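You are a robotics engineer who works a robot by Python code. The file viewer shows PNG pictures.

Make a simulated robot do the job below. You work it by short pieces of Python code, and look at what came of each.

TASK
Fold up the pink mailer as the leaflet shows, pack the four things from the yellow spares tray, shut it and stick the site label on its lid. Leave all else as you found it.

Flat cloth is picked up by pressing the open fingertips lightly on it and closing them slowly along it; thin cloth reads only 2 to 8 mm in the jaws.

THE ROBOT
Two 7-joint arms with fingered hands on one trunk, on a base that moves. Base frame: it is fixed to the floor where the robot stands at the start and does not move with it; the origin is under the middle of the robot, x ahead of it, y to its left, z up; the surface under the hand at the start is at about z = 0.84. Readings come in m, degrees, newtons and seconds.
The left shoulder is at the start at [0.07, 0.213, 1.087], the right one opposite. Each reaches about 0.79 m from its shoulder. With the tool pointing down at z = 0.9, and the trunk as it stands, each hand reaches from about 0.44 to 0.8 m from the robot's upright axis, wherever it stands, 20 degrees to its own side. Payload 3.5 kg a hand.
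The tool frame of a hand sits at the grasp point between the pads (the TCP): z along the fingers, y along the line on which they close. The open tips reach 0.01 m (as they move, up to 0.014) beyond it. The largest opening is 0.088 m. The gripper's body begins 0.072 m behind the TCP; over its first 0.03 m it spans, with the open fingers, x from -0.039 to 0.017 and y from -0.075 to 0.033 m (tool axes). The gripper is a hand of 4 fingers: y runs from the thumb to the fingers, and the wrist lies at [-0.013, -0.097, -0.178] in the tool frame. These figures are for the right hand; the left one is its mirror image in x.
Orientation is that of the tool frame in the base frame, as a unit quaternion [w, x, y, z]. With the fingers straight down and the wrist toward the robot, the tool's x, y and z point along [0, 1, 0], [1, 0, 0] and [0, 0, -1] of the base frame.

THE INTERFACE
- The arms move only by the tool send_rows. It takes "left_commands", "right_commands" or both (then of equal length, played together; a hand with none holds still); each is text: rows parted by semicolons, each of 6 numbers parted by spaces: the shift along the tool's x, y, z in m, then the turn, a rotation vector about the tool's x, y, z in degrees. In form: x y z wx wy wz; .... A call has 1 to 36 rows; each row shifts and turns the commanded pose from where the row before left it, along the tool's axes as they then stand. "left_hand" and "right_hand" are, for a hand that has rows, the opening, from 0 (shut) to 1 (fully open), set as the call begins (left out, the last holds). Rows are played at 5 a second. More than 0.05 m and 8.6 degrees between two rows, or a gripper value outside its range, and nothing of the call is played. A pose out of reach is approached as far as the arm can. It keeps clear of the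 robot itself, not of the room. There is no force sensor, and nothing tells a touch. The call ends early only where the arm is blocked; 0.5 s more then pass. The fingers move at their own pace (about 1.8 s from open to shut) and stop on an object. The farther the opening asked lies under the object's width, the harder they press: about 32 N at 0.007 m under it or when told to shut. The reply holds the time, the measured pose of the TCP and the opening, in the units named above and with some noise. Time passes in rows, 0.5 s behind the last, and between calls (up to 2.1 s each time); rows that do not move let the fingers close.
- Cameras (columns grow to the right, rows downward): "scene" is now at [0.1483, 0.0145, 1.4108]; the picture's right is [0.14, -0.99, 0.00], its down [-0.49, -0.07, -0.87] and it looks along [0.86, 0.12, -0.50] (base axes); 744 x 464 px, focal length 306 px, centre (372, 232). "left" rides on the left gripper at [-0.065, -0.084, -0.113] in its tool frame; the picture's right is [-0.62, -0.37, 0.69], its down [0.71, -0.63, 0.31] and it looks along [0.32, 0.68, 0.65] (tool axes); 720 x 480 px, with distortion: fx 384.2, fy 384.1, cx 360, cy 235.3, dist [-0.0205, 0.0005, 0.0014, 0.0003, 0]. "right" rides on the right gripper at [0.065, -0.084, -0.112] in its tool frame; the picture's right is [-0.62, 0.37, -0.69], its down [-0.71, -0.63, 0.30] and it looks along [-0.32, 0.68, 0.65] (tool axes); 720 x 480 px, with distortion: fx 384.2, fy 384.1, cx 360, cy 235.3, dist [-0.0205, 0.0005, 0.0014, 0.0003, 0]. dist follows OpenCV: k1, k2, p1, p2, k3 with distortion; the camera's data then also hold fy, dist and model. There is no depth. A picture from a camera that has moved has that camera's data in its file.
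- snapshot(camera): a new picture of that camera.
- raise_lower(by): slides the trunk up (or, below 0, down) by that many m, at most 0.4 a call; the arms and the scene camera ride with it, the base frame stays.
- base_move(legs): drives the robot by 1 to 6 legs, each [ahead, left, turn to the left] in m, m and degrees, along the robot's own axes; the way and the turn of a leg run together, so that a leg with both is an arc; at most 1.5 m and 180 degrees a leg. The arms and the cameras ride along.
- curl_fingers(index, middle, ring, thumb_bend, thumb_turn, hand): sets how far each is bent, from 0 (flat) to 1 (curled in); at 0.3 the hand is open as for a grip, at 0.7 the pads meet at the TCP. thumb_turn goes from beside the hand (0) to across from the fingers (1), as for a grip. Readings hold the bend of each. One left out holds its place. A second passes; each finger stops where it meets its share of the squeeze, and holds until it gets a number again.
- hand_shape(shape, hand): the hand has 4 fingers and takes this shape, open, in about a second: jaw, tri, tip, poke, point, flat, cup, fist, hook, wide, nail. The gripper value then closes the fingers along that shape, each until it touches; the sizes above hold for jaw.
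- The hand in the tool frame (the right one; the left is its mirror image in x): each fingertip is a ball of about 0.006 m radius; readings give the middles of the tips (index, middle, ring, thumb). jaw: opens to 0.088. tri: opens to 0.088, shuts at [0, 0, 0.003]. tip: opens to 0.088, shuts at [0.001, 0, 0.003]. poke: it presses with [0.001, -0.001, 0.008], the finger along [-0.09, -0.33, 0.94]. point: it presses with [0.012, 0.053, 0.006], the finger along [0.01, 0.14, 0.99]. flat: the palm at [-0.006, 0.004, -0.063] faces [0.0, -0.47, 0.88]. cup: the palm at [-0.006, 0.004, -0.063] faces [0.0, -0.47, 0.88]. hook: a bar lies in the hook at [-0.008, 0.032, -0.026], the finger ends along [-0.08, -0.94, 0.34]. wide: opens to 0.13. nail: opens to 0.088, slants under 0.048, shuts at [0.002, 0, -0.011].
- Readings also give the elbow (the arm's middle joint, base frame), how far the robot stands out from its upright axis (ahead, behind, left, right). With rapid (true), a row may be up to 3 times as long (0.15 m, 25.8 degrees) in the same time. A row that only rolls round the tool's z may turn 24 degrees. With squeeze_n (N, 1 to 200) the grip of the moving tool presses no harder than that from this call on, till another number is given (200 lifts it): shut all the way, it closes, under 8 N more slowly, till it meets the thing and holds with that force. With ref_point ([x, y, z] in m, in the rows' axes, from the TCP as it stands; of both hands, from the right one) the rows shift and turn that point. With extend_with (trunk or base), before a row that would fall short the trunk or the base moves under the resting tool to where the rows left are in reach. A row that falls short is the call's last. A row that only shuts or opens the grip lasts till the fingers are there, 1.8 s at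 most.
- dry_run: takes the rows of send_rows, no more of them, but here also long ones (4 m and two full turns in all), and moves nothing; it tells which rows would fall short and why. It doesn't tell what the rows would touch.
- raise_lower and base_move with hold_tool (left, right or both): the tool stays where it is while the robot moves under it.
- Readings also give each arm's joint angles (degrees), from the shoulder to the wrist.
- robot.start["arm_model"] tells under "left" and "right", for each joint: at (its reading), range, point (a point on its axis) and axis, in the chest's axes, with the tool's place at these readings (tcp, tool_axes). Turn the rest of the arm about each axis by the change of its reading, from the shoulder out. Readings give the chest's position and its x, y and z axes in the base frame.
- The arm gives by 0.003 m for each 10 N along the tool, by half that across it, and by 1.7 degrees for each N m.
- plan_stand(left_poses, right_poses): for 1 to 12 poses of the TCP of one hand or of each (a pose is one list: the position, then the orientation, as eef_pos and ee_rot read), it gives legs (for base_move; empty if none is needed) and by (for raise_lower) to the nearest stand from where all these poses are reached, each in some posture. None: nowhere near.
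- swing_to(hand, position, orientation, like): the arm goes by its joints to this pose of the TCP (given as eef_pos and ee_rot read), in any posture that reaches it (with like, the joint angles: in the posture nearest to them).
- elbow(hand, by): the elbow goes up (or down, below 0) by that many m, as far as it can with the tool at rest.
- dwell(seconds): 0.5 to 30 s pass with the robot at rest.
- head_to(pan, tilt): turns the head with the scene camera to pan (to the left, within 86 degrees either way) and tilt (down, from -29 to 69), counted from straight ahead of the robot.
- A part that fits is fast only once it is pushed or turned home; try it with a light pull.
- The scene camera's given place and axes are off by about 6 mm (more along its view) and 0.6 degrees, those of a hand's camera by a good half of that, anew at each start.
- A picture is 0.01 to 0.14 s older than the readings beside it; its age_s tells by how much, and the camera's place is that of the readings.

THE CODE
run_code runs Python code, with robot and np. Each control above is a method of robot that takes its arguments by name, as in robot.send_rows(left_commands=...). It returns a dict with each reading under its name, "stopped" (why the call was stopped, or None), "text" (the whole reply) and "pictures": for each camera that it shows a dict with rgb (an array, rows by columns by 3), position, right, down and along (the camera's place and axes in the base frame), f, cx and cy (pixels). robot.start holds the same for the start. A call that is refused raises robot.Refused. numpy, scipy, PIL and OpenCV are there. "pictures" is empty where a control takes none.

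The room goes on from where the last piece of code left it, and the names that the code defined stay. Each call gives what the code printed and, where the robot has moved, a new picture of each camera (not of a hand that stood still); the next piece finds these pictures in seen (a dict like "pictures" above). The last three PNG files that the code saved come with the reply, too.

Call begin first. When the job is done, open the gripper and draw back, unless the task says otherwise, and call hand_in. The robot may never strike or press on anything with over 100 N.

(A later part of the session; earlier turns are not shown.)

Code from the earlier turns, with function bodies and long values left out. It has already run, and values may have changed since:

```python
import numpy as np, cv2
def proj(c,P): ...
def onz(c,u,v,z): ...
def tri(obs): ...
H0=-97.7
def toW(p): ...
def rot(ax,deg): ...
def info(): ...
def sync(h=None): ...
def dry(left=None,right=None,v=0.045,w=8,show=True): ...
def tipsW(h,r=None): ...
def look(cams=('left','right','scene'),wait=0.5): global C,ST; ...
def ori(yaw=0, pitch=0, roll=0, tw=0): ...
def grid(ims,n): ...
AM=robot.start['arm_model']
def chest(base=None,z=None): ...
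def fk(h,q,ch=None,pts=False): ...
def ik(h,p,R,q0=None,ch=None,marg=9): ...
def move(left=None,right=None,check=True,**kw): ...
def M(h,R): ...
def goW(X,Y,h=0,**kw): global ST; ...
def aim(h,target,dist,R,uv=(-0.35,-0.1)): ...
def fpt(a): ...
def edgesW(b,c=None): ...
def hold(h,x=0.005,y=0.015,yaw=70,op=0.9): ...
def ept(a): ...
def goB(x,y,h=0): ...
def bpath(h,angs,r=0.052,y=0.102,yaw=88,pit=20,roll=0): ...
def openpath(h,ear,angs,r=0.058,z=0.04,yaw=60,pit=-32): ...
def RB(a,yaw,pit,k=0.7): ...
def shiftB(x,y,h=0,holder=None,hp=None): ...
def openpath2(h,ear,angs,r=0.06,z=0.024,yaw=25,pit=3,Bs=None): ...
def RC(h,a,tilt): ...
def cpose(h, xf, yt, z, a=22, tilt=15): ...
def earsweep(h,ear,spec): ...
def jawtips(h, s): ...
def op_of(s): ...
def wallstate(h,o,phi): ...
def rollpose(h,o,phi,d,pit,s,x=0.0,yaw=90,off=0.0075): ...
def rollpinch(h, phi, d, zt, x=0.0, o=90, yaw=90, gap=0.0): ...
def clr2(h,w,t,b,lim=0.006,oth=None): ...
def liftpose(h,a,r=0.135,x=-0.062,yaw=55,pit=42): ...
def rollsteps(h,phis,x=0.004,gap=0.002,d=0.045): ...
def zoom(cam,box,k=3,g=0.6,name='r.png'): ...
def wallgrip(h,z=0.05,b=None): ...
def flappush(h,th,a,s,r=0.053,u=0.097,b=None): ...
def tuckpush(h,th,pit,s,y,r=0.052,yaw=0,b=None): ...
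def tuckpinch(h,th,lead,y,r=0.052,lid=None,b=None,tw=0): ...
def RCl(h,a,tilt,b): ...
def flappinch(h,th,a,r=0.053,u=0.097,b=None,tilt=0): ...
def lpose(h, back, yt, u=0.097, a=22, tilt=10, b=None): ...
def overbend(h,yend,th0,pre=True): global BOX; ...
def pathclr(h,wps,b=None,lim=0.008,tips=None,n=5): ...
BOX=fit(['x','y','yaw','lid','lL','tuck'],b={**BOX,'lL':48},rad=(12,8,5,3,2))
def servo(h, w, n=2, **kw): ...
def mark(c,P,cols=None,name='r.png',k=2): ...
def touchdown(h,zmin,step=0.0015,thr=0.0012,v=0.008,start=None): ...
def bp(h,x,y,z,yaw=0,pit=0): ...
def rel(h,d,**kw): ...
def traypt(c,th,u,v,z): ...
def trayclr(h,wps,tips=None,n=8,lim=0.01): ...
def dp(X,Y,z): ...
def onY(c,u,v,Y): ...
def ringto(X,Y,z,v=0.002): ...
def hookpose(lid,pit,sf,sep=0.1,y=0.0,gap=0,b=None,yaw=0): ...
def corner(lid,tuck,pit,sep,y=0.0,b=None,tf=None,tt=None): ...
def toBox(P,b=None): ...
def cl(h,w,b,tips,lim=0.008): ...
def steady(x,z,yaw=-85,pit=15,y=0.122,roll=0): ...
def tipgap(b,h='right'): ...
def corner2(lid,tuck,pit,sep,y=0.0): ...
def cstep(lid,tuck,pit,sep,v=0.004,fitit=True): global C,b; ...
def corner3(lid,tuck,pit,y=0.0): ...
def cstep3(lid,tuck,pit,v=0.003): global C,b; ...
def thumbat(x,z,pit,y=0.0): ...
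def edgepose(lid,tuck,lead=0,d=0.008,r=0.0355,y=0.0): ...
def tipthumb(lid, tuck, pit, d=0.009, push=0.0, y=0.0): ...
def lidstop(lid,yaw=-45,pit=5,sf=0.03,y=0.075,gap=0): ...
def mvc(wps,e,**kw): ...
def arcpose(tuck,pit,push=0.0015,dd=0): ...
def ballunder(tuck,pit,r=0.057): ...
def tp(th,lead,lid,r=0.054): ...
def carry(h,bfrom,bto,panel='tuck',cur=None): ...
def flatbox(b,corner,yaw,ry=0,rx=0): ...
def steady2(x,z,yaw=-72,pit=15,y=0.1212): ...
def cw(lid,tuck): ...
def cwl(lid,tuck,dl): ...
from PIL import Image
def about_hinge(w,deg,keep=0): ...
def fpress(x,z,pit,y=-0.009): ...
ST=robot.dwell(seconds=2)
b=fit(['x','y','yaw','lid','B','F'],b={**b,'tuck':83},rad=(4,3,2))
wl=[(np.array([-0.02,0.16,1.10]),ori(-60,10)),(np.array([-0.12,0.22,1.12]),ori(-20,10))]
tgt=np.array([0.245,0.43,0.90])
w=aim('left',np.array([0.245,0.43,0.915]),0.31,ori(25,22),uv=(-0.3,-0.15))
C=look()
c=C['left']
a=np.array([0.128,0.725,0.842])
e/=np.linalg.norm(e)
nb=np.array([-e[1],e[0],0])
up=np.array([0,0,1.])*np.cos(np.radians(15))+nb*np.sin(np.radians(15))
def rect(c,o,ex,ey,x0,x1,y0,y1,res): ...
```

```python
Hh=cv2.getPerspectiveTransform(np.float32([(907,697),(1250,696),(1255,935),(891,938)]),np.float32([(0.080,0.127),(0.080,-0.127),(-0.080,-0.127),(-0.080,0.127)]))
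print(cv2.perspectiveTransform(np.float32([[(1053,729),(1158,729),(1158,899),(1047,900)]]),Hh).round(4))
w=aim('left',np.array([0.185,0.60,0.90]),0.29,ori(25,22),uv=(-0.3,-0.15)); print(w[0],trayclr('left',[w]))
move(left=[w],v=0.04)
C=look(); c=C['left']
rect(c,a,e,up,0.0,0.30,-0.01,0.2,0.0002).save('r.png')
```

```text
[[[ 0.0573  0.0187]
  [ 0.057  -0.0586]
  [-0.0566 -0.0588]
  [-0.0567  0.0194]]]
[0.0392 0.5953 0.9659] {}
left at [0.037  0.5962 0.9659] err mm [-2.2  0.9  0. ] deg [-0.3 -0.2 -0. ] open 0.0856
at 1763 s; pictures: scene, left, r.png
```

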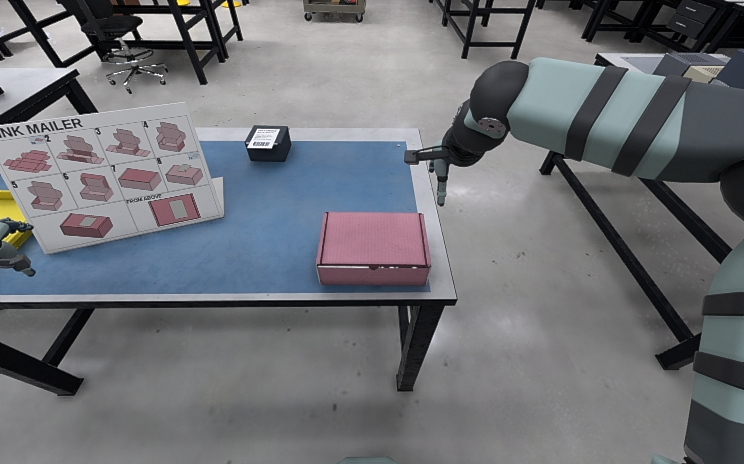

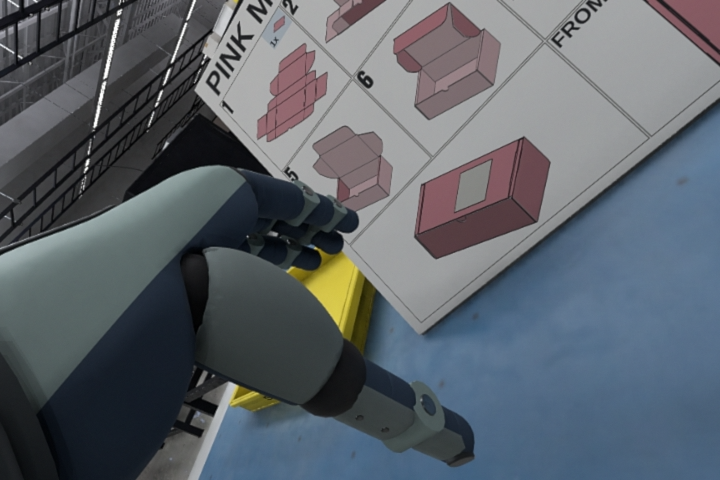

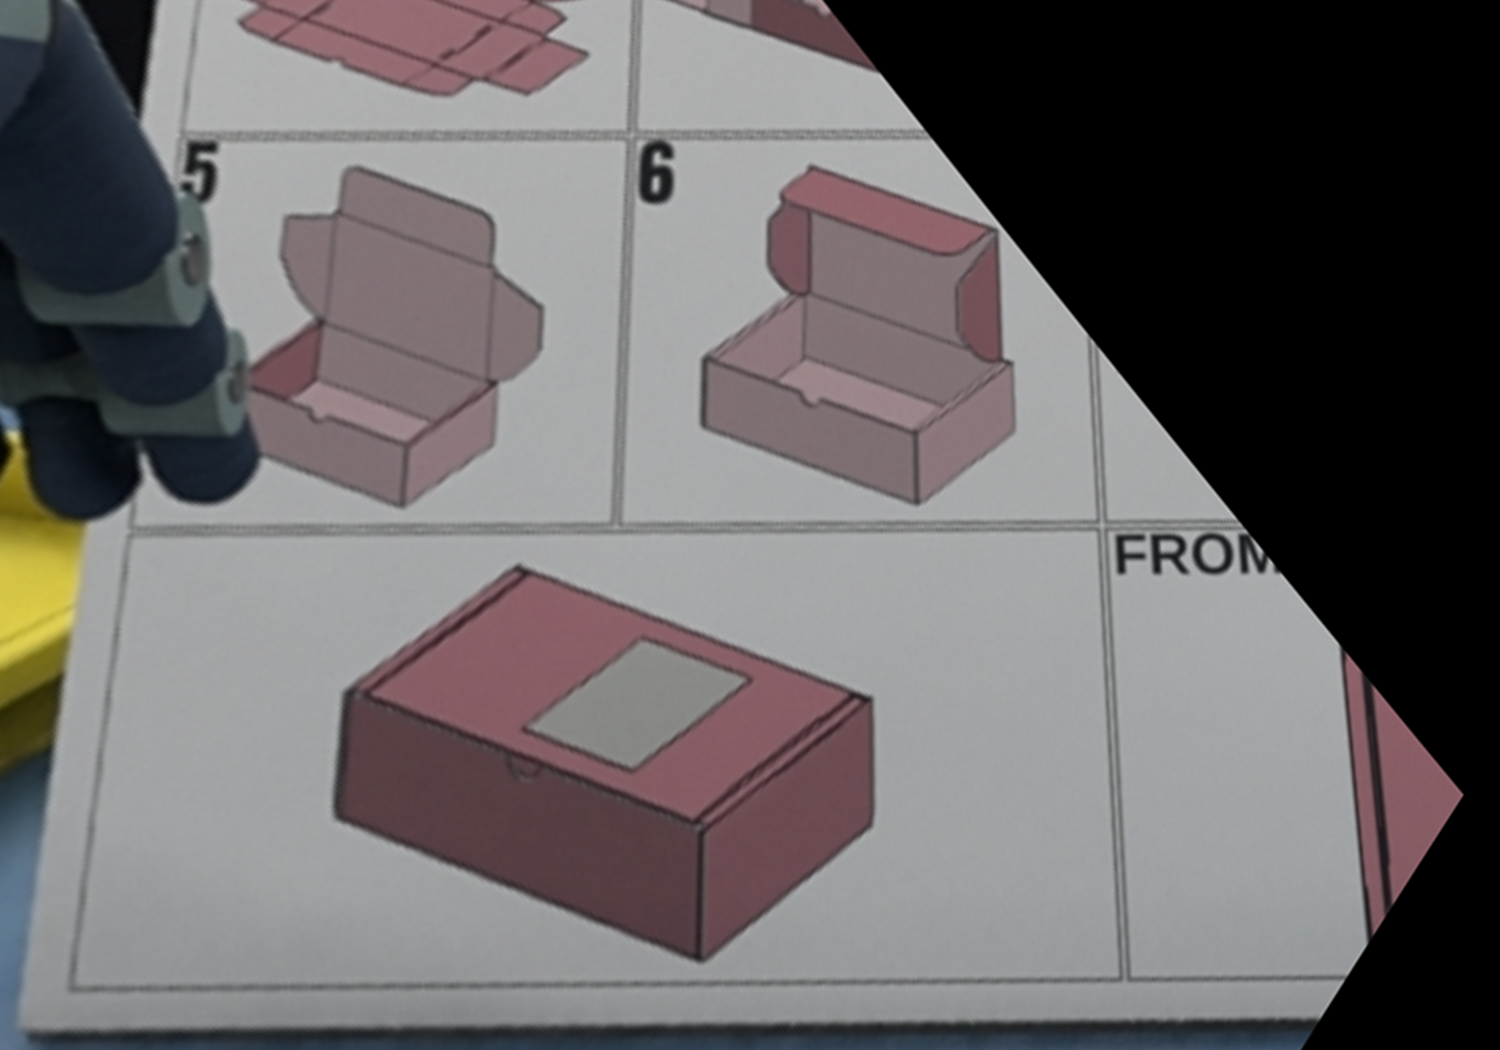

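```python
wl=[(np.array([-0.08,0.45,1.08]),ori(10,15)),(np.array([-0.17,0.24,1.16]),ori(-10,25))]
print(trayclr('left',wl)); move(left=wl,v=0.04)
move(right=[(np.array([0.0,-0.26,1.13]),ori(10,15))],v=0.04)
info()
goW(-0.38,0.22,0); info()
ST=robot.head_to(pan=0,tilt=35)
C=look(); zoom('scene',(292,130,452,260),8,g=0.8,name='s.png')
```

```text
{}
Traceback (most recent call last):
  File "code290", line 2, in <module>
    print(trayclr('left',wl)); move(left=wl,v=0.04)
                               ~~~~^^^^^^^^^^^^^^^^
  File "code23", line 27, in move
    if 'every row is in reach' not in r['text']: raise Fail(r['text'][:500])
                                                 ^^^^^^^^^^^^^^^^^^^^^^^^^^^
Fail: left hand would fall short: row 11 (row 11: joint 4 at its end (1 is at the shoulder); short by 0.042 m and 4.0 degrees; the last pose is in reach with the trunk moved by -0.15 m; with extend_with the robot looks for a place from which the rows are in reach)
left fingertips at the last pose, as now bent (base frame): [[0.962, 0.644, 1.179], [0.975, 0.639, 1.177], [0.989, 0.636, 1.181], [0.994, 0.73, 1.137]]
at 1763 s; pictures: scene
```

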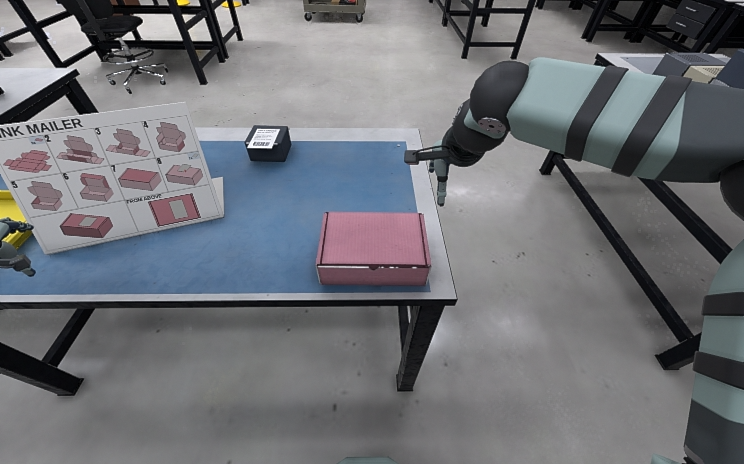

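```python
wl=[(np.array([-0.08,0.52,1.06]),ori(20,15)),(np.array([-0.19,0.42,1.14]),ori(30,15))]
print(trayclr('left',wl)); move(left=wl,v=0.04)
move(right=[(np.array([0.0,-0.26,1.13]),ori(5,10))],v=0.04)
info()
goW(-0.38,0.20,0); info()
ST=robot.head_to(pan=0,tilt=35)
C=look(); zoom('scene',(272,150,432,280),8,g=0.8,name='s.png')
```

```text
{}
left at [-0.19    0.419   1.1393] err mm [ 0.  -1.  -0.7] deg [ 0.2 -0.1  0.4] open 0.0856
right at [-0.0002 -0.2599  1.1284] err mm [-0.2  0.1 -1.6] deg [ 0.   0.  -0.4] open 0.0809
t 1767.0 base [-0.493  -0.0901 -0.3   ] chest z 1.1682 stopped None
left [-0.19    0.4198  1.1386] x [-0.51  0.86  0.  ] y [0.83 0.49 0.26] z [ 0.22  0.13 -0.97] open 0.0856 jaw J [82.3, 119.5, 142.7, 131.6, 84.4, 3.1, -44.9] elb [-0.55  0.39  1.21]
right [-0.0002 -0.2599  1.1284] x [-0.08  1.    0.  ] y [0.98 0.08 0.17] z [ 0.17  0.01 -0.98] open 0.0809 jaw J [146.3, 42.8, 61.7, 123.6, 64.3, 5.4, -15.8] elb [-0.28 -0.48  1.35]
base None [0.9687, 0.8987, -97.6]
baseW [-0.379   0.1998  0.1   ]
t 1770.4 base [-0.379   0.1998  0.1   ] chest z 1.1676 stopped None
left [-0.0805  0.7115  1.1385] x [-0.51  0.86  0.  ] y [0.83 0.49 0.26] z [ 0.22  0.13 -0.97] open 0.0856 jaw J [82.5, 119.7, 142.5, 131.6, 84.3, 3.0, -45.0] elb [-0.43  0.68  1.21]
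right [0.1114 0.0333 1.13  ] x [-0.08  1.   -0.  ] y [0.98 0.08 0.17] z [ 0.17  0.01 -0.98] open 0.0809 jaw J [146.3, 42.7, 61.7, 123.7, 64.3, 5.4, -15.6] elb [-0.17 -0.19  1.35]
at 1772 s; pictures: scene, right, left, s.png
```

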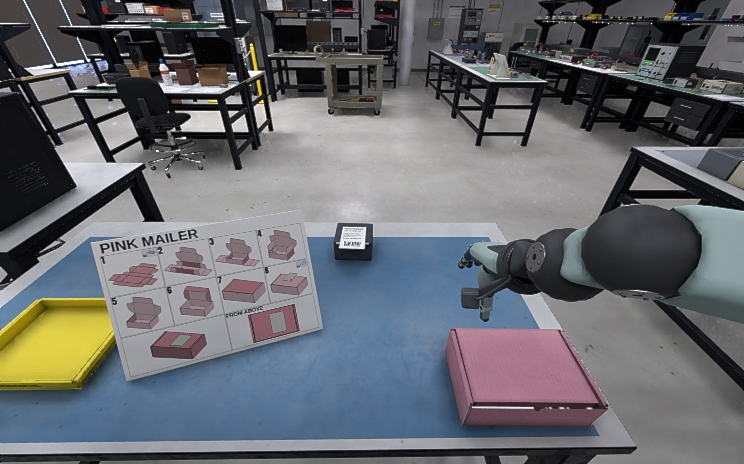

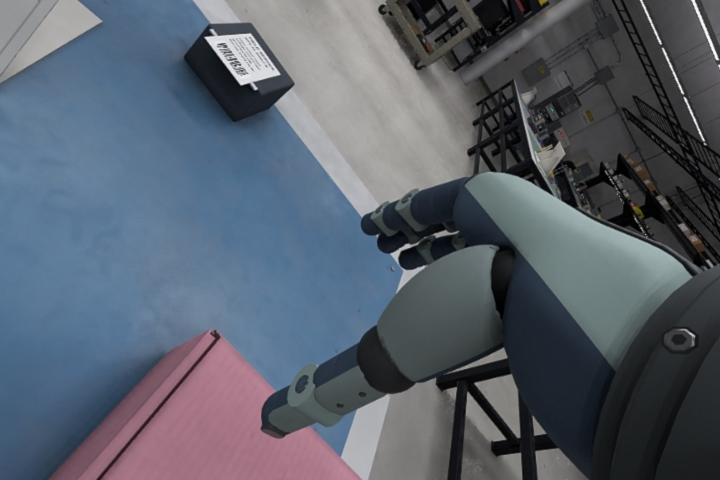

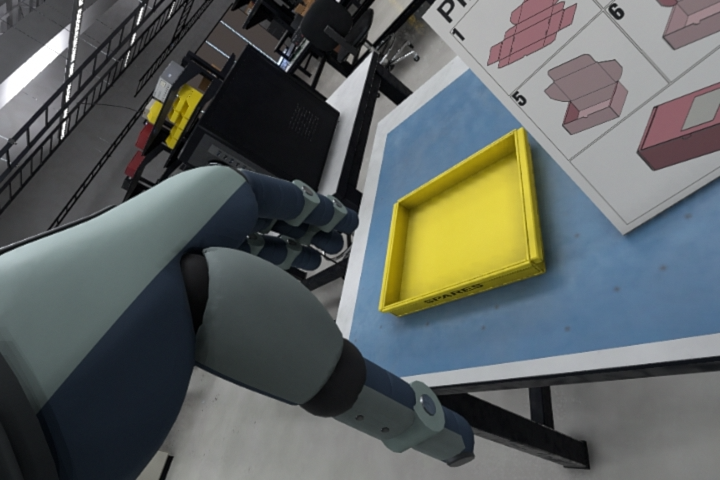

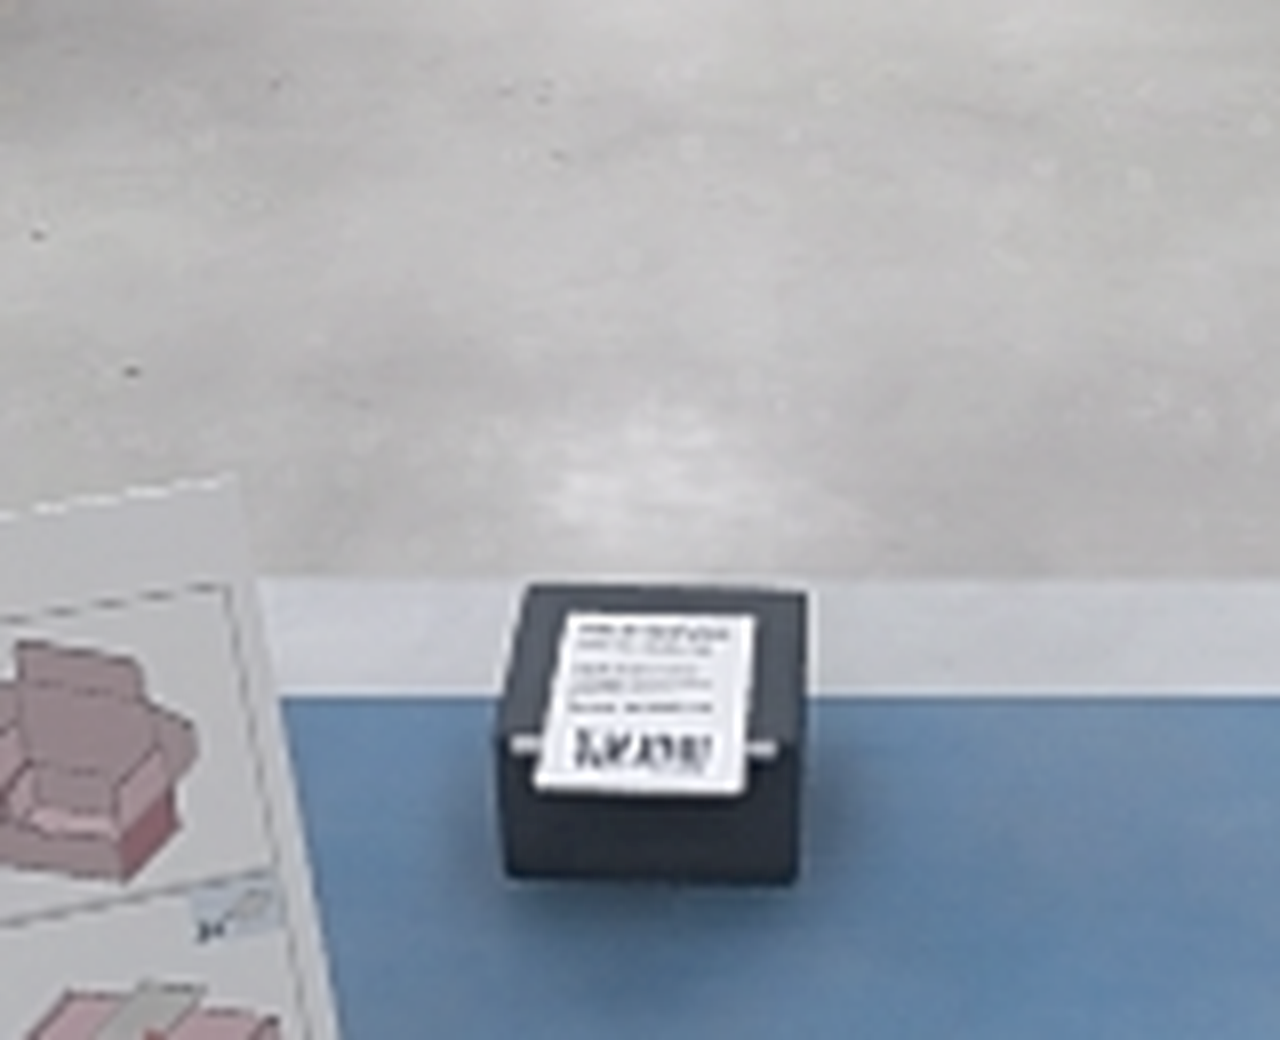

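```python
V=[dict(C)]
tgt=np.array([0.53,0.25,0.91])
for yaw,pit,dist in ((10,20,0.28),(10,25,0.33),(35,30,0.28),(0,10,0.32),(20,40,0.28)):
    w=aim('right',tgt,dist,ori(yaw,pit),uv=(-0.3,-0.15)); print(yaw,pit,w[0].round(3),trayclr('right',[w]),pathclr('right',[w]),dry(right=[w],show=False)['text'][:160].split('\n')[0])
```

```text
10 20 [0.419 0.172 0.977] {} {} right hand would fall short: row 9 (row 9: the arm is stretched; short by 0.015 m and 0.0 degrees; no clear posture reaches the last pose from here; it does wit
10 25 [0.369 0.164 0.987] {} {} every row is in reach
35 30 [0.454 0.126 0.954] {} {} right hand would fall short: row 8, 9 (row 8: the arm is stretched; short by 0.004 m and 0.0 degrees; no clear posture reaches the last pose from here; it does 
0 10 [0.39  0.193 1.023] {} {} right hand would fall short: row 8 (row 8: the arm is stretched; short by 0.016 m and 0.0 degrees; no clear posture reaches the last pose from here; it does wit
20 40 [0.419 0.148 0.93 ] {} {} every row is in reach
at 1772 s; pictures: scene
```

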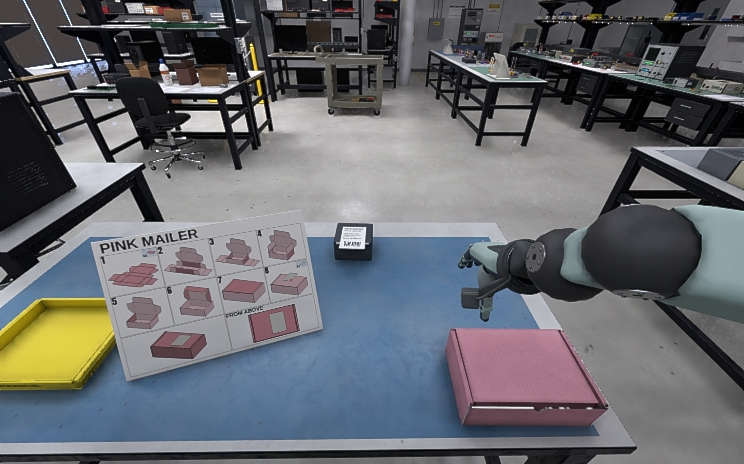

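```python
w=aim('right',tgt,0.33,ori(10,25),uv=(-0.3,-0.15)); move(right=[w],v=0.04); C=look(); V.append(dict(C)); 
u=proj(C['right'],np.array([tgt]))[0]; print(u); i1=zoom('right',(130,50,430,300),4,g=0.8,name='a.png')
w=aim('right',tgt,0.27,ori(25,38),uv=(-0.3,-0.15)); print(w[0],trayclr('right',[w]),pathclr('right',[w])); move(right=[w],v=0.03); C=look(); V.append(dict(C))
i2=zoom('right',(130,50,430,300),4,g=0.8,name='b.png'); info()
```

```text
right at [0.3696 0.1668 0.9859] err mm [ 0.8  2.5 -1.4] deg [ 0.3 -0.   0.2] open 0.0809
[244.8181 181.9042]
[0.4384 0.1434 0.933 ] {} {}
Traceback (most recent call last):
  File "code293", line 3, in <module>
    w=aim('right',tgt,0.27,ori(25,38),uv=(-0.3,-0.15)); print(w[0],trayclr('right',[w]),pathclr('right',[w])); move(right=[w],v=0.03); C=look(); V.append(dict(C))
                                                                                                               ~~~~^^^^^^^^^^^^^^^^^^
  File "code23", line 27, in move
    if 'every row is in reach' not in r['text']: raise Fail(r['text'][:500])
                                                 ^^^^^^^^^^^^^^^^^^^^^^^^^^^
Fail: right hand would fall short: row 3 (row 3: the arm is stretched; short by 0.018 m and 4.0 degrees; the last pose is in reach with the trunk moved by -0.1 m; with extend_with the robot looks for a place from which the rows are in reach)
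right fingertips at the last pose, as now bent (base frame): [[0.821, 0.06, 0.961], [0.808, 0.054, 0.961], [0.794, 0.051, 0.963], [0.793, 0.131, 0.901]]
at 1776 s; pictures: scene, right, a.png
```

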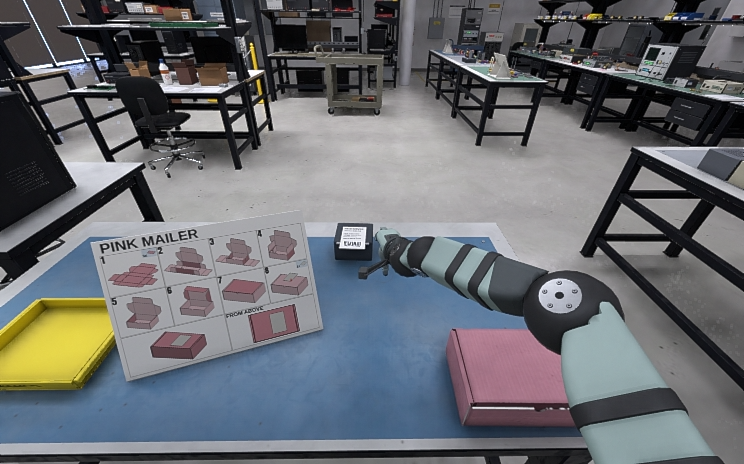

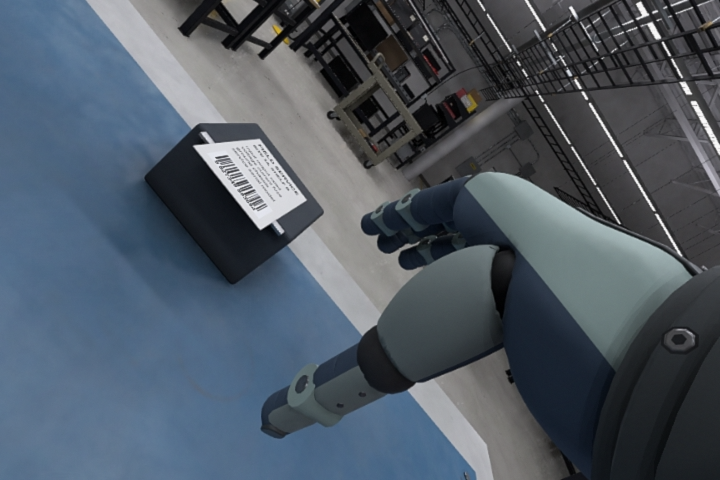

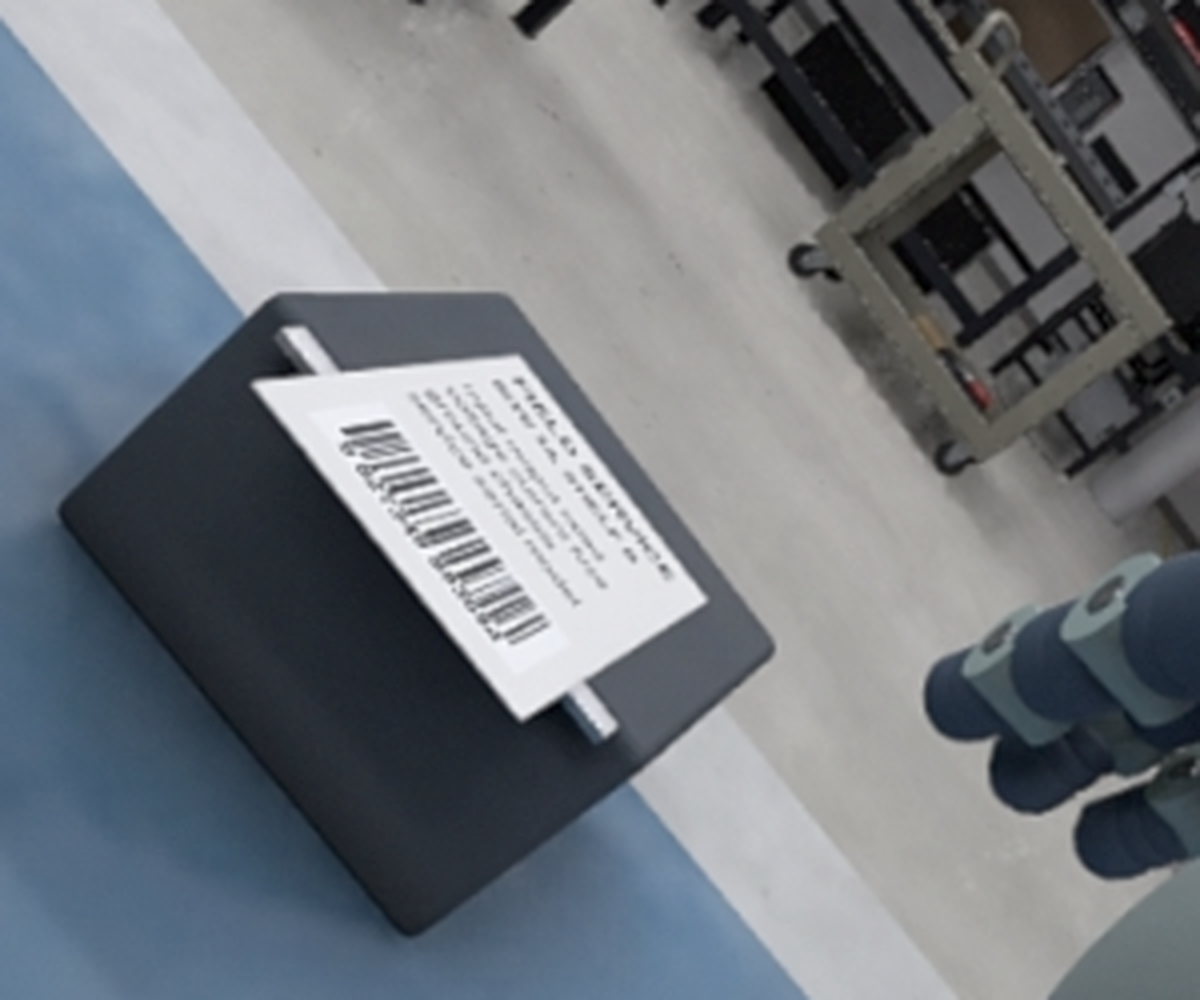

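```python
c1=V[1]['right']; c0=V[0]['right']; cs=V[0]['scene']
def zz(c,box,k,name,g=0.8):
    im=Image.fromarray(c['rgb']).crop(box); im=im.resize((im.width*k,im.height*k),Image.LANCZOS).point(lambda v:min(255,int(255*(v/255)**g)))
    if name: im.save(name)
    return im
zz(c0,(170,10,310,130),8,'a.png')
def px(box,k,x,y): return (box[0]+(x+0.5)/k-0.5, box[1]+(y+0.5)/k-0.5)
L1=[px((130,50),4,*q) for q in [(251,382),(521,721),(709,601),(520,355)]]
Ls=[px((272,150),8,*q) for q in [(533,790),(745,794),(757,615),(566,613)]]
for q1,q2 in zip(L1,Ls): print(tri([(c1,*q1),(cs,*q2)]))
for q in [(58,512),(408,937)]: print(onz(c1,*px((130,50),4,*q),0.842))
```

```text
(array([0.4922, 0.2898, 0.9133]), [0.0009330116098781869, 0.0009330116098781584])
(array([0.4845, 0.2105, 0.9172]), [0.00011712802143719763, 0.0001171280214371548])
(array([0.6064, 0.2068, 0.9154]), [0.0007577612461236623, 0.0007577612461236979])
(array([0.6094, 0.2857, 0.9144]), [0.0012707220413983047, 0.0012707220413981461])
[0.5225 0.3059 0.842 ]
[0.5193 0.1882 0.842 ]
at 1776 s; pictures: a.png
```

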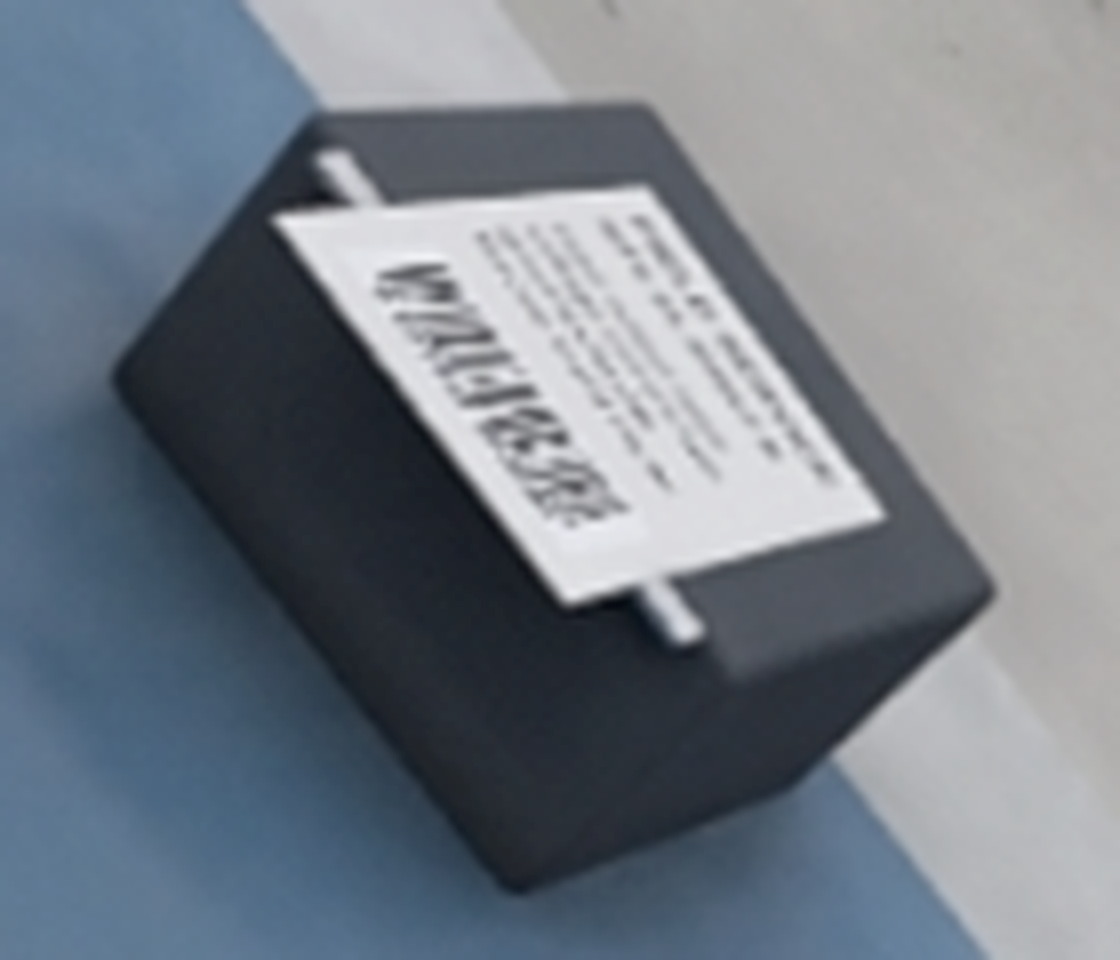

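```python
L0=[px((170,10),8,*q) for q in [(270,216),(566,607),(887,518),(648,186)]]
LAB=np.array([tri([(c1,*q1),(cs,*q2),(c0,*q0)])[0] for q1,q2,q0 in zip(L1,Ls,L0)]); print(LAB)
RB=np.array([[0,-1,0],[0,0,-1],[1,0,0.]]).T
def oriU(yaw=0,down=0,roll=0): return rot('z',yaw)@rot('y',down)@rot('x',roll)@RB
print(AM['right']['axis'][6],np.array(AM['right']['tool_axes'])@np.array(AM['right']['axis'][6]))
rng=np.random.default_rng(0)
def sols(h,p,R,ch,n=14):
    rg=np.array(AM[h]['range']); out=[]
    for i in range(n):
        q0=rg[:,0]+rng.random(7)*(rg[:,1]-rg[:,0]); q0[:4]=[rng.uniform(60,130),rng.uniform(-10,60),rng.uniform(-60,90),rng.uniform(20,100)]
        q,e=ik(h,p,R,q0,ch); q,e=ik(h,p,R,q,ch)
        if e<1: out.append(q)
    return out
pg=np.array([0.499,0.25,0.915])
for base,z in (((-0.37,0.33,20),1.05),((-0.38,0.25,30),1.05)):
    ch=chest(base,z); print(base,z)
    for q in sols('right',pg,oriU(-2),ch): print('  ',q.round(),fk('right',q,ch,True)[2][[1,3,5]].round(2).tolist())
```

```text
[[0.4927 0.2899 0.9126]
 [0.4852 0.2105 0.9163]
 [0.6035 0.207  0.916 ]
 [0.6094 0.2857 0.9137]]
[0.6052, 0.0008, -0.7961] [-0.      0.6018  0.7987]
(-0.37, 0.33, 20) 1.05
   [ 75.  26. 134.  41.  33.  48.  74.] [[-0.23, 0.15, 1.05], [0.06, 0.14, 1.0], [0.32, 0.27, 1.01]]
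   [  77.   -7. -136.   36.  -42.   29.  -56.] [[-0.23, 0.15, 1.05], [0.04, 0.27, 1.0], [0.32, 0.27, 1.01]]
   [  75.   -6. -143.   37.  -41.   34.  -50.] [[-0.23, 0.15, 1.05], [0.04, 0.27, 1.0], [0.32, 0.27, 1.01]]
   [ 106.   -4.  -33.   47.   -9.  -11. -144.] [[-0.23, 0.15, 1.05], [0.04, 0.26, 1.11], [0.32, 0.27, 1.01]]
   [108.  13.  19.  44.  25.  -6. 168.] [[-0.23, 0.15, 1.05], [0.06, 0.2, 1.11], [0.32, 0.27, 1.01]]
   [ 100.   -9.  -56.   45.  -23.   -7. -123.] [[-0.23, 0.15, 1.05], [0.04, 0.27, 1.09], [0.32, 0.27, 1.01]]
   [ 92. -11. -85.  40. -36.   3. -98.] [[-0.23, 0.15, 1.05], [0.04, 0.28, 1.06], [0.32, 0.27, 1.01]]
   [ 99.  22.  62.  37.  41.  11. 132.] [[-0.23, 0.15, 1.05], [0.07, 0.17, 1.08], [0.32, 0.27, 1.01]]
   [ 94.  24.  79.  36.  43.  19. 119.] [[-0.23, 0.15, 1.05], [0.07, 0.16, 1.07], [0.32, 0.27, 1.01]]
   [103.  19.  45.  39.  36.   3. 146.] [[-0.23, 0.15, 1.05], [0.06, 0.18, 1.09], [0.32, 0.27, 1.01]]
   [108.  13.  18.  44.  25.  -6. 168.] [[-0.23, 0.15, 1.05], [0.06, 0.2, 1.11], [0.32, 0.27, 1.01]]
   [ 104.   -6.  -45.   46.  -16.   -9. -133.] [[-0.23, 0.15, 1.05], [0.04, 0.27, 1.1], [0.32, 0.27, 1.01]]
   [104.  18.  39.  40.  34.   1. 151.] [[-0.23, 0.15, 1.05], [0.06, 0.18, 1.1], [0.32, 0.27, 1.01]]
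   [108.  13.  18.  44.  25.  -6. 168.] [[-0.23, 0.15, 1.05], [0.06, 0.2, 1.11], [0.32, 0.27, 1.01]]
(-0.38, 0.25, 30) 1.05
   [ 110.    5.  -16.   50.    8.  -12. -158.] [[-0.21, 0.1, 1.05], [0.05, 0.21, 1.12], [0.32, 0.27, 1.01]]
   [107.  20.  30.  43.  36.   0. 161.] [[-0.21, 0.1, 1.05], [0.08, 0.16, 1.11], [0.32, 0.27, 1.01]]
   [ 110.    5.  -18.   50.    7.  -12. -156.] [[-0.21, 0.1, 1.05], [0.05, 0.22, 1.12], [0.32, 0.27, 1.01]]
   [ 107.   -1.  -36.   50.   -6.  -12. -139.] [[-0.21, 0.1, 1.05], [0.05, 0.24, 1.11], [0.32, 0.27, 1.01]]
   [106.  21.  32.  43.  37.   1. 159.] [[-0.21, 0.1, 1.05], [0.08, 0.16, 1.11], [0.32, 0.27, 1.01]]
   [ 110.    4.  -19.   50.    6.  -12. -155.] [[-0.21, 0.1, 1.05], [0.05, 0.22, 1.12], [0.32, 0.27, 1.01]]
   [ 101.   -6.  -58.   48.  -21.   -9. -119.] [[-0.21, 0.1, 1.05], [0.04, 0.25, 1.09], [0.32, 0.27, 1.01]]
   [108.  18.  21.  45.  32.  -3. 168.] [[-0.21, 0.1, 1.05], [0.07, 0.17, 1.11], [0.32, 0.27, 1.01]]
   [ 110.    9.   -6.   49.   16.  -10. -168.] [[-0.21, 0.1, 1.05], [0.06, 0.2, 1.13], [0.32, 0.27, 1.01]]
   [ 92.  30.  87.  38.  46.  29. 118.] [[-0.21, 0.1, 1.05], [0.09, 0.13, 1.06], [0.32, 0.27, 1.01]]
   [  97.   -7.  -69.   46.  -28.   -6. -109.] [[-0.21, 0.1, 1.05], [0.04, 0.26, 1.08], [0.32, 0.27, 1.01]]
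   [ 95.  29.  76.  38.  46.  23. 126.] [[-0.21, 0.1, 1.05], [0.08, 0.13, 1.07], [0.32, 0.27, 1.01]]
   [  94.   -8.  -78.   45.  -32.   -3. -102.] [[-0.21, 0.1, 1.05], [0.04, 0.26, 1.07], [0.32, 0.27, 1.01]]
   [106.  21.  34.  42.  38.   2. 158.] [[-0.21, 0.1, 1.05], [0.08, 0.16, 1.1], [0.32, 0.27, 1.01]]
at 1776 s; pictures: none, as the robot has not moved
```

```python
move(right=[(np.array([0.22,0.07,1.08]),ori(5,35))],v=0.04)
goW(-0.385,0.32,18,hold_tool='right'); sync()
ST=robot.raise_lower(by=1.07-ST['chest position'][2],hold_tool='right'); print(ST['stopped']); sync(); info()
ST=robot.head_to(pan=-25,tilt=30)
C=look()
```

```text
right at [0.2201 0.0714 1.0799] err mm [ 0.1  1.4 -0.1] deg [-0.3  0.  -0. ] open 0.0809
base None [1.0965, 0.8886, -79.2]
baseW [-0.386   0.3277 18.5   ]
None
t 1786.7 base [-0.386   0.3277 18.5   ] chest z 1.0714 stopped None
left [-0.2599  0.8992  1.0416] x [-0.75  0.66 -0.  ] y [0.64 0.73 0.26] z [ 0.17  0.2  -0.97] open 0.0856 jaw J [82.4, 119.8, 142.2, 131.8, 84.0, 3.3, -44.9] elb [-0.59  0.76  1.11]
right [0.2209 0.0765 1.0819] x [-0.1   0.99  0.  ] y [0.81 0.08 0.57] z [ 0.57  0.06 -0.82] open 0.0809 jaw J [164.2, 89.1, 51.6, 122.1, 64.8, 28.5, -55.7] elb [-0.14 -0.13  1.09]
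at 1788 s; pictures: scene, right, left
```

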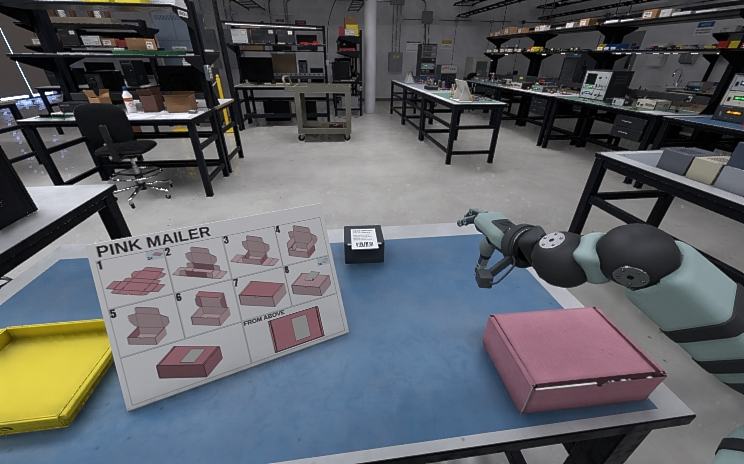

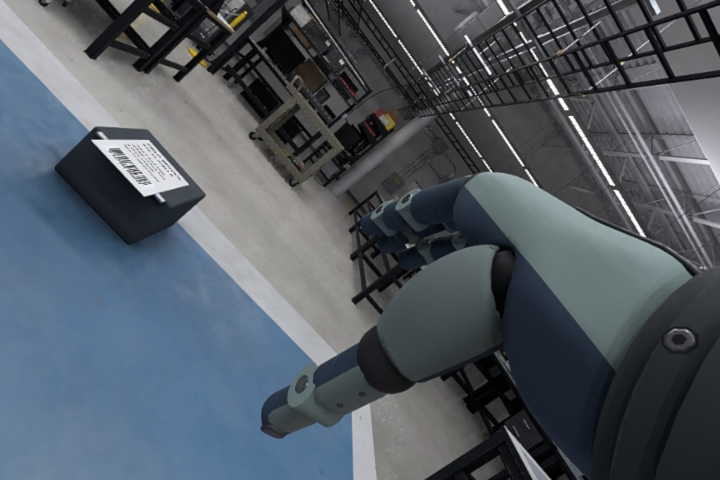

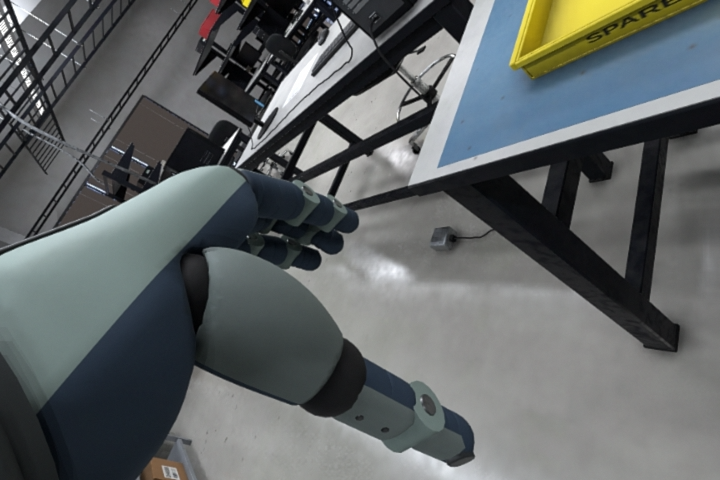

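```python
ch=chest(); q0=np.array(ST['right_joint angles'])
qg,e=ik('right',pg,oriU(-2),[100,22,60,40,40,10,132],ch); print(qg.round(),e)
pp=np.array([0.41,0.17,1.0]); q1,e=ik('right',pp,oriU(-2),[112,45,60,70,45,10,120],ch); print(q1.round(),e)
qm=q1.copy(); qm[6]=q0[6]+30; qm[5]=15
def jpath(h,qa,qb,n):
    return [fk(h,qa+(qb-qa)*t,ch) for t in np.linspace(0,1,n+1)[1:]]
wps=jpath('right',q0,q1,10)
for p,R in wps: print(p.round(3),(p+R@np.array([0.069,-0.091,-0.119])).round(3))
print(trayclr('right',wps),pathclr('right',wps,lim=0.04)); r=dry(right=wps)
```

```text
[ 90.   5.  15.  12.  22. -21. 168.] 4.0033324610608405
[114.  43.  64.  74.  51.  21. 137.] 0.0011182828625968962
[0.238 0.08  1.084] [0.1   0.136 1.155]
[0.258 0.086 1.086] [0.133 0.138 1.18 ]
[0.281 0.093 1.089] [0.167 0.134 1.201]
[0.304 0.101 1.09 ] [0.2   0.126 1.215]
[0.327 0.11  1.088] [0.229 0.116 1.22 ]
[0.35  0.119 1.082] [0.253 0.105 1.215]
[0.37  0.129 1.071] [0.272 0.096 1.199]
[0.388 0.141 1.054] [0.284 0.092 1.172]
[0.401 0.154 1.03 ] [0.289 0.094 1.135]
[0.41 0.17 1.  ] [0.289 0.105 1.091]
{} {}
every row is in reach
right fingertips at the last pose, as now bent (base frame): [[0.83, 0.118, 0.95], [0.844, 0.115, 0.948], [0.858, 0.116, 0.948], [0.835, 0.118, 1.047]]
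at 1788 s; pictures: scene
```

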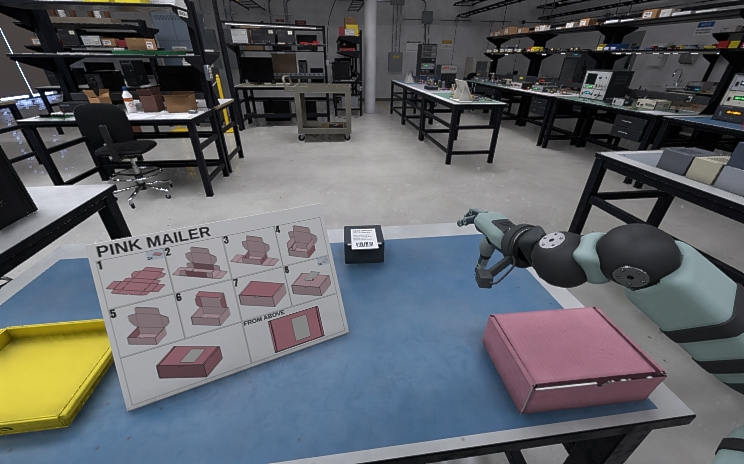

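```python
move(right=wps,v=0.03,w=6,rh=0.45); info()
goW(-0.365,0.315,20,hold_tool='right'); sync()
ST=robot.raise_lower(by=1.05-ST['chest position'][2],hold_tool='right'); print(ST['stopped']); sync(); info()
pg=np.array([0.499,0.243,0.915]); Rg=oriU(6)
print(ik('right',pg,Rg))
wps=[(pg+np.array([-0.06,-0.006,0.01]),Rg),(pg,Rg)]; print(trayclr('right',wps)); dry(right=wps)
C=look()
```

```text
right at [0.4131 0.1718 0.9979] err mm [ 3.1  1.8 -2.1] deg [ 0.2 -0.1 -0.3] open 0.0388
t 1798.1 base [-0.386   0.3277 18.5   ] chest z 1.0677 stopped None
left [-0.2599  0.8997  1.0411] x [-0.75  0.66 -0.  ] y [0.64 0.73 0.26] z [ 0.17  0.2  -0.97] open 0.0856 jaw J [81.5, 120.1, 143.3, 131.5, 83.9, 2.6, -44.9] elb [-0.59  0.76  1.11]
right [0.4131 0.1718 0.9979] x [-0.04 -1.   -0.  ] y [ 0.  0. -1.] z [ 1.   -0.04  0.  ] open 0.0388 jaw J [108.7, 44.6, 75.4, 72.5, 55.1, 25.4, 132.0] elb [0.02 0.03 1.14]
base None [1.0753, 0.8686, -77.6]
baseW [-0.3633  0.3094 20.    ]
None
t 1801.4 base [-0.3633  0.3094 20.    ] chest z 1.0504 stopped None
left [-0.256   0.8897  1.0235] x [-0.77  0.64 -0.  ] y [0.61 0.74 0.26] z [ 0.17  0.2  -0.97] open 0.0856 jaw J [81.5, 120.0, 143.5, 131.5, 84.0, 2.6, -44.9] elb [-0.58  0.74  1.09]
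right [0.4121 0.1734 0.9997] x [-0.03 -1.   -0.  ] y [-0.  0. -1.] z [ 1.   -0.03 -0.  ] open 0.0388 jaw J [112.0, 47.5, 76.3, 79.7, 61.3, 27.4, 137.0] elb [0.04 0.01 1.12]
(array([ 97.0698,  26.3163,  69.955 ,  40.8627,  37.9552,  10.7431, 120.8802]), np.float64(0.005486670776604153))
{}
every row is in reach
right fingertips at the last pose, as now bent (base frame): [[0.888, 0.019, 0.888], [0.902, 0.019, 0.888], [0.917, 0.022, 0.888], [0.893, 0.02, 0.94]]
at 1802 s; pictures: scene, right, left
```

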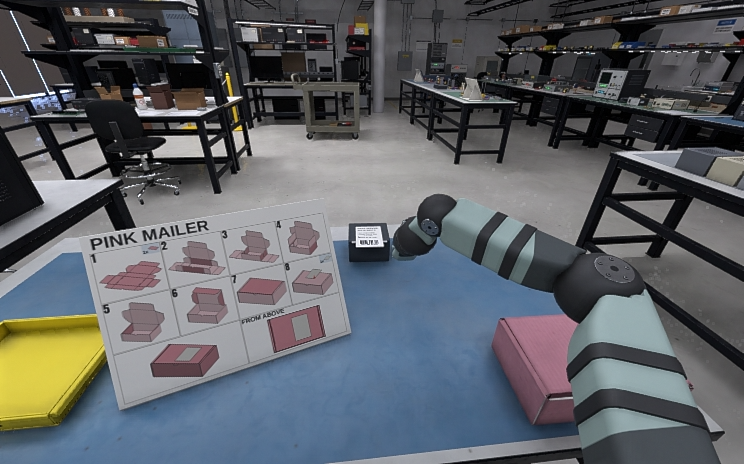

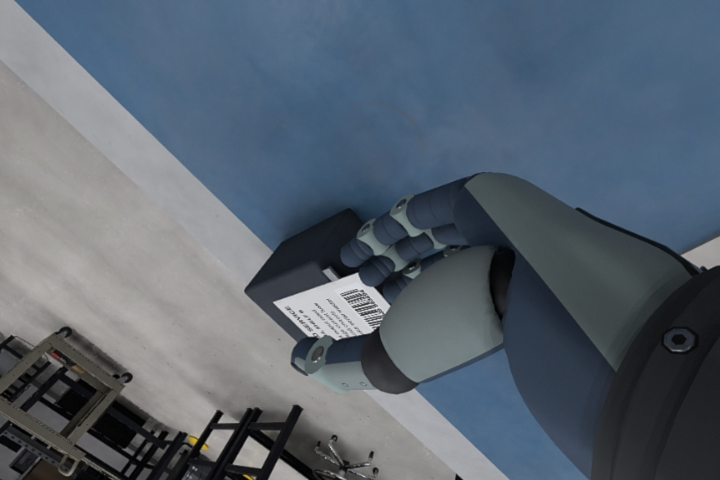

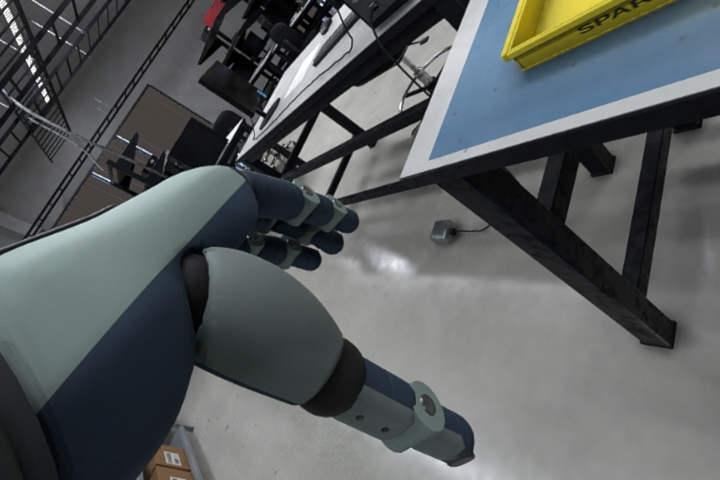

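```python
V.append(dict(C))
w=(pg+np.array([-0.06,-0.006,0.005]),Rg)
move(right=[(np.array([0.42,0.22,0.95]),Rg)],v=0.03); C=look(); V.append(dict(C))
servo('right',w,v=0.02); C=look(); V.append(dict(C))
grid([mark(V[-2]['right'],LAB,name=None,k=2).crop((400,400,1100,960)),mark(V[-1]['right'],LAB,name=None,k=2).crop((400,400,1100,960))],2).save('r.png'); print(ST['right_fingertips'],tipsW('right').round(4))
```

```text
right at [0.4197 0.2187 0.9483] err mm [-0.3 -1.3 -1.7] deg [-0.2  0.3  0.1] open 0.0388
right err [-0.2 -0.1 -1.9]
[[0.0047, 0.0255, 0.0038], [-0.0089, 0.0258, 0.0034], [-0.0232, 0.0257, -0.0005], [0.0004, -0.0252, 0.0024]] [[0.4425 0.2327 0.8921]
 [0.4407 0.2462 0.8918]
 [0.4353 0.26   0.8918]
 [0.4409 0.237  0.9428]]
at 1806 s; pictures: scene, right, r.png
```

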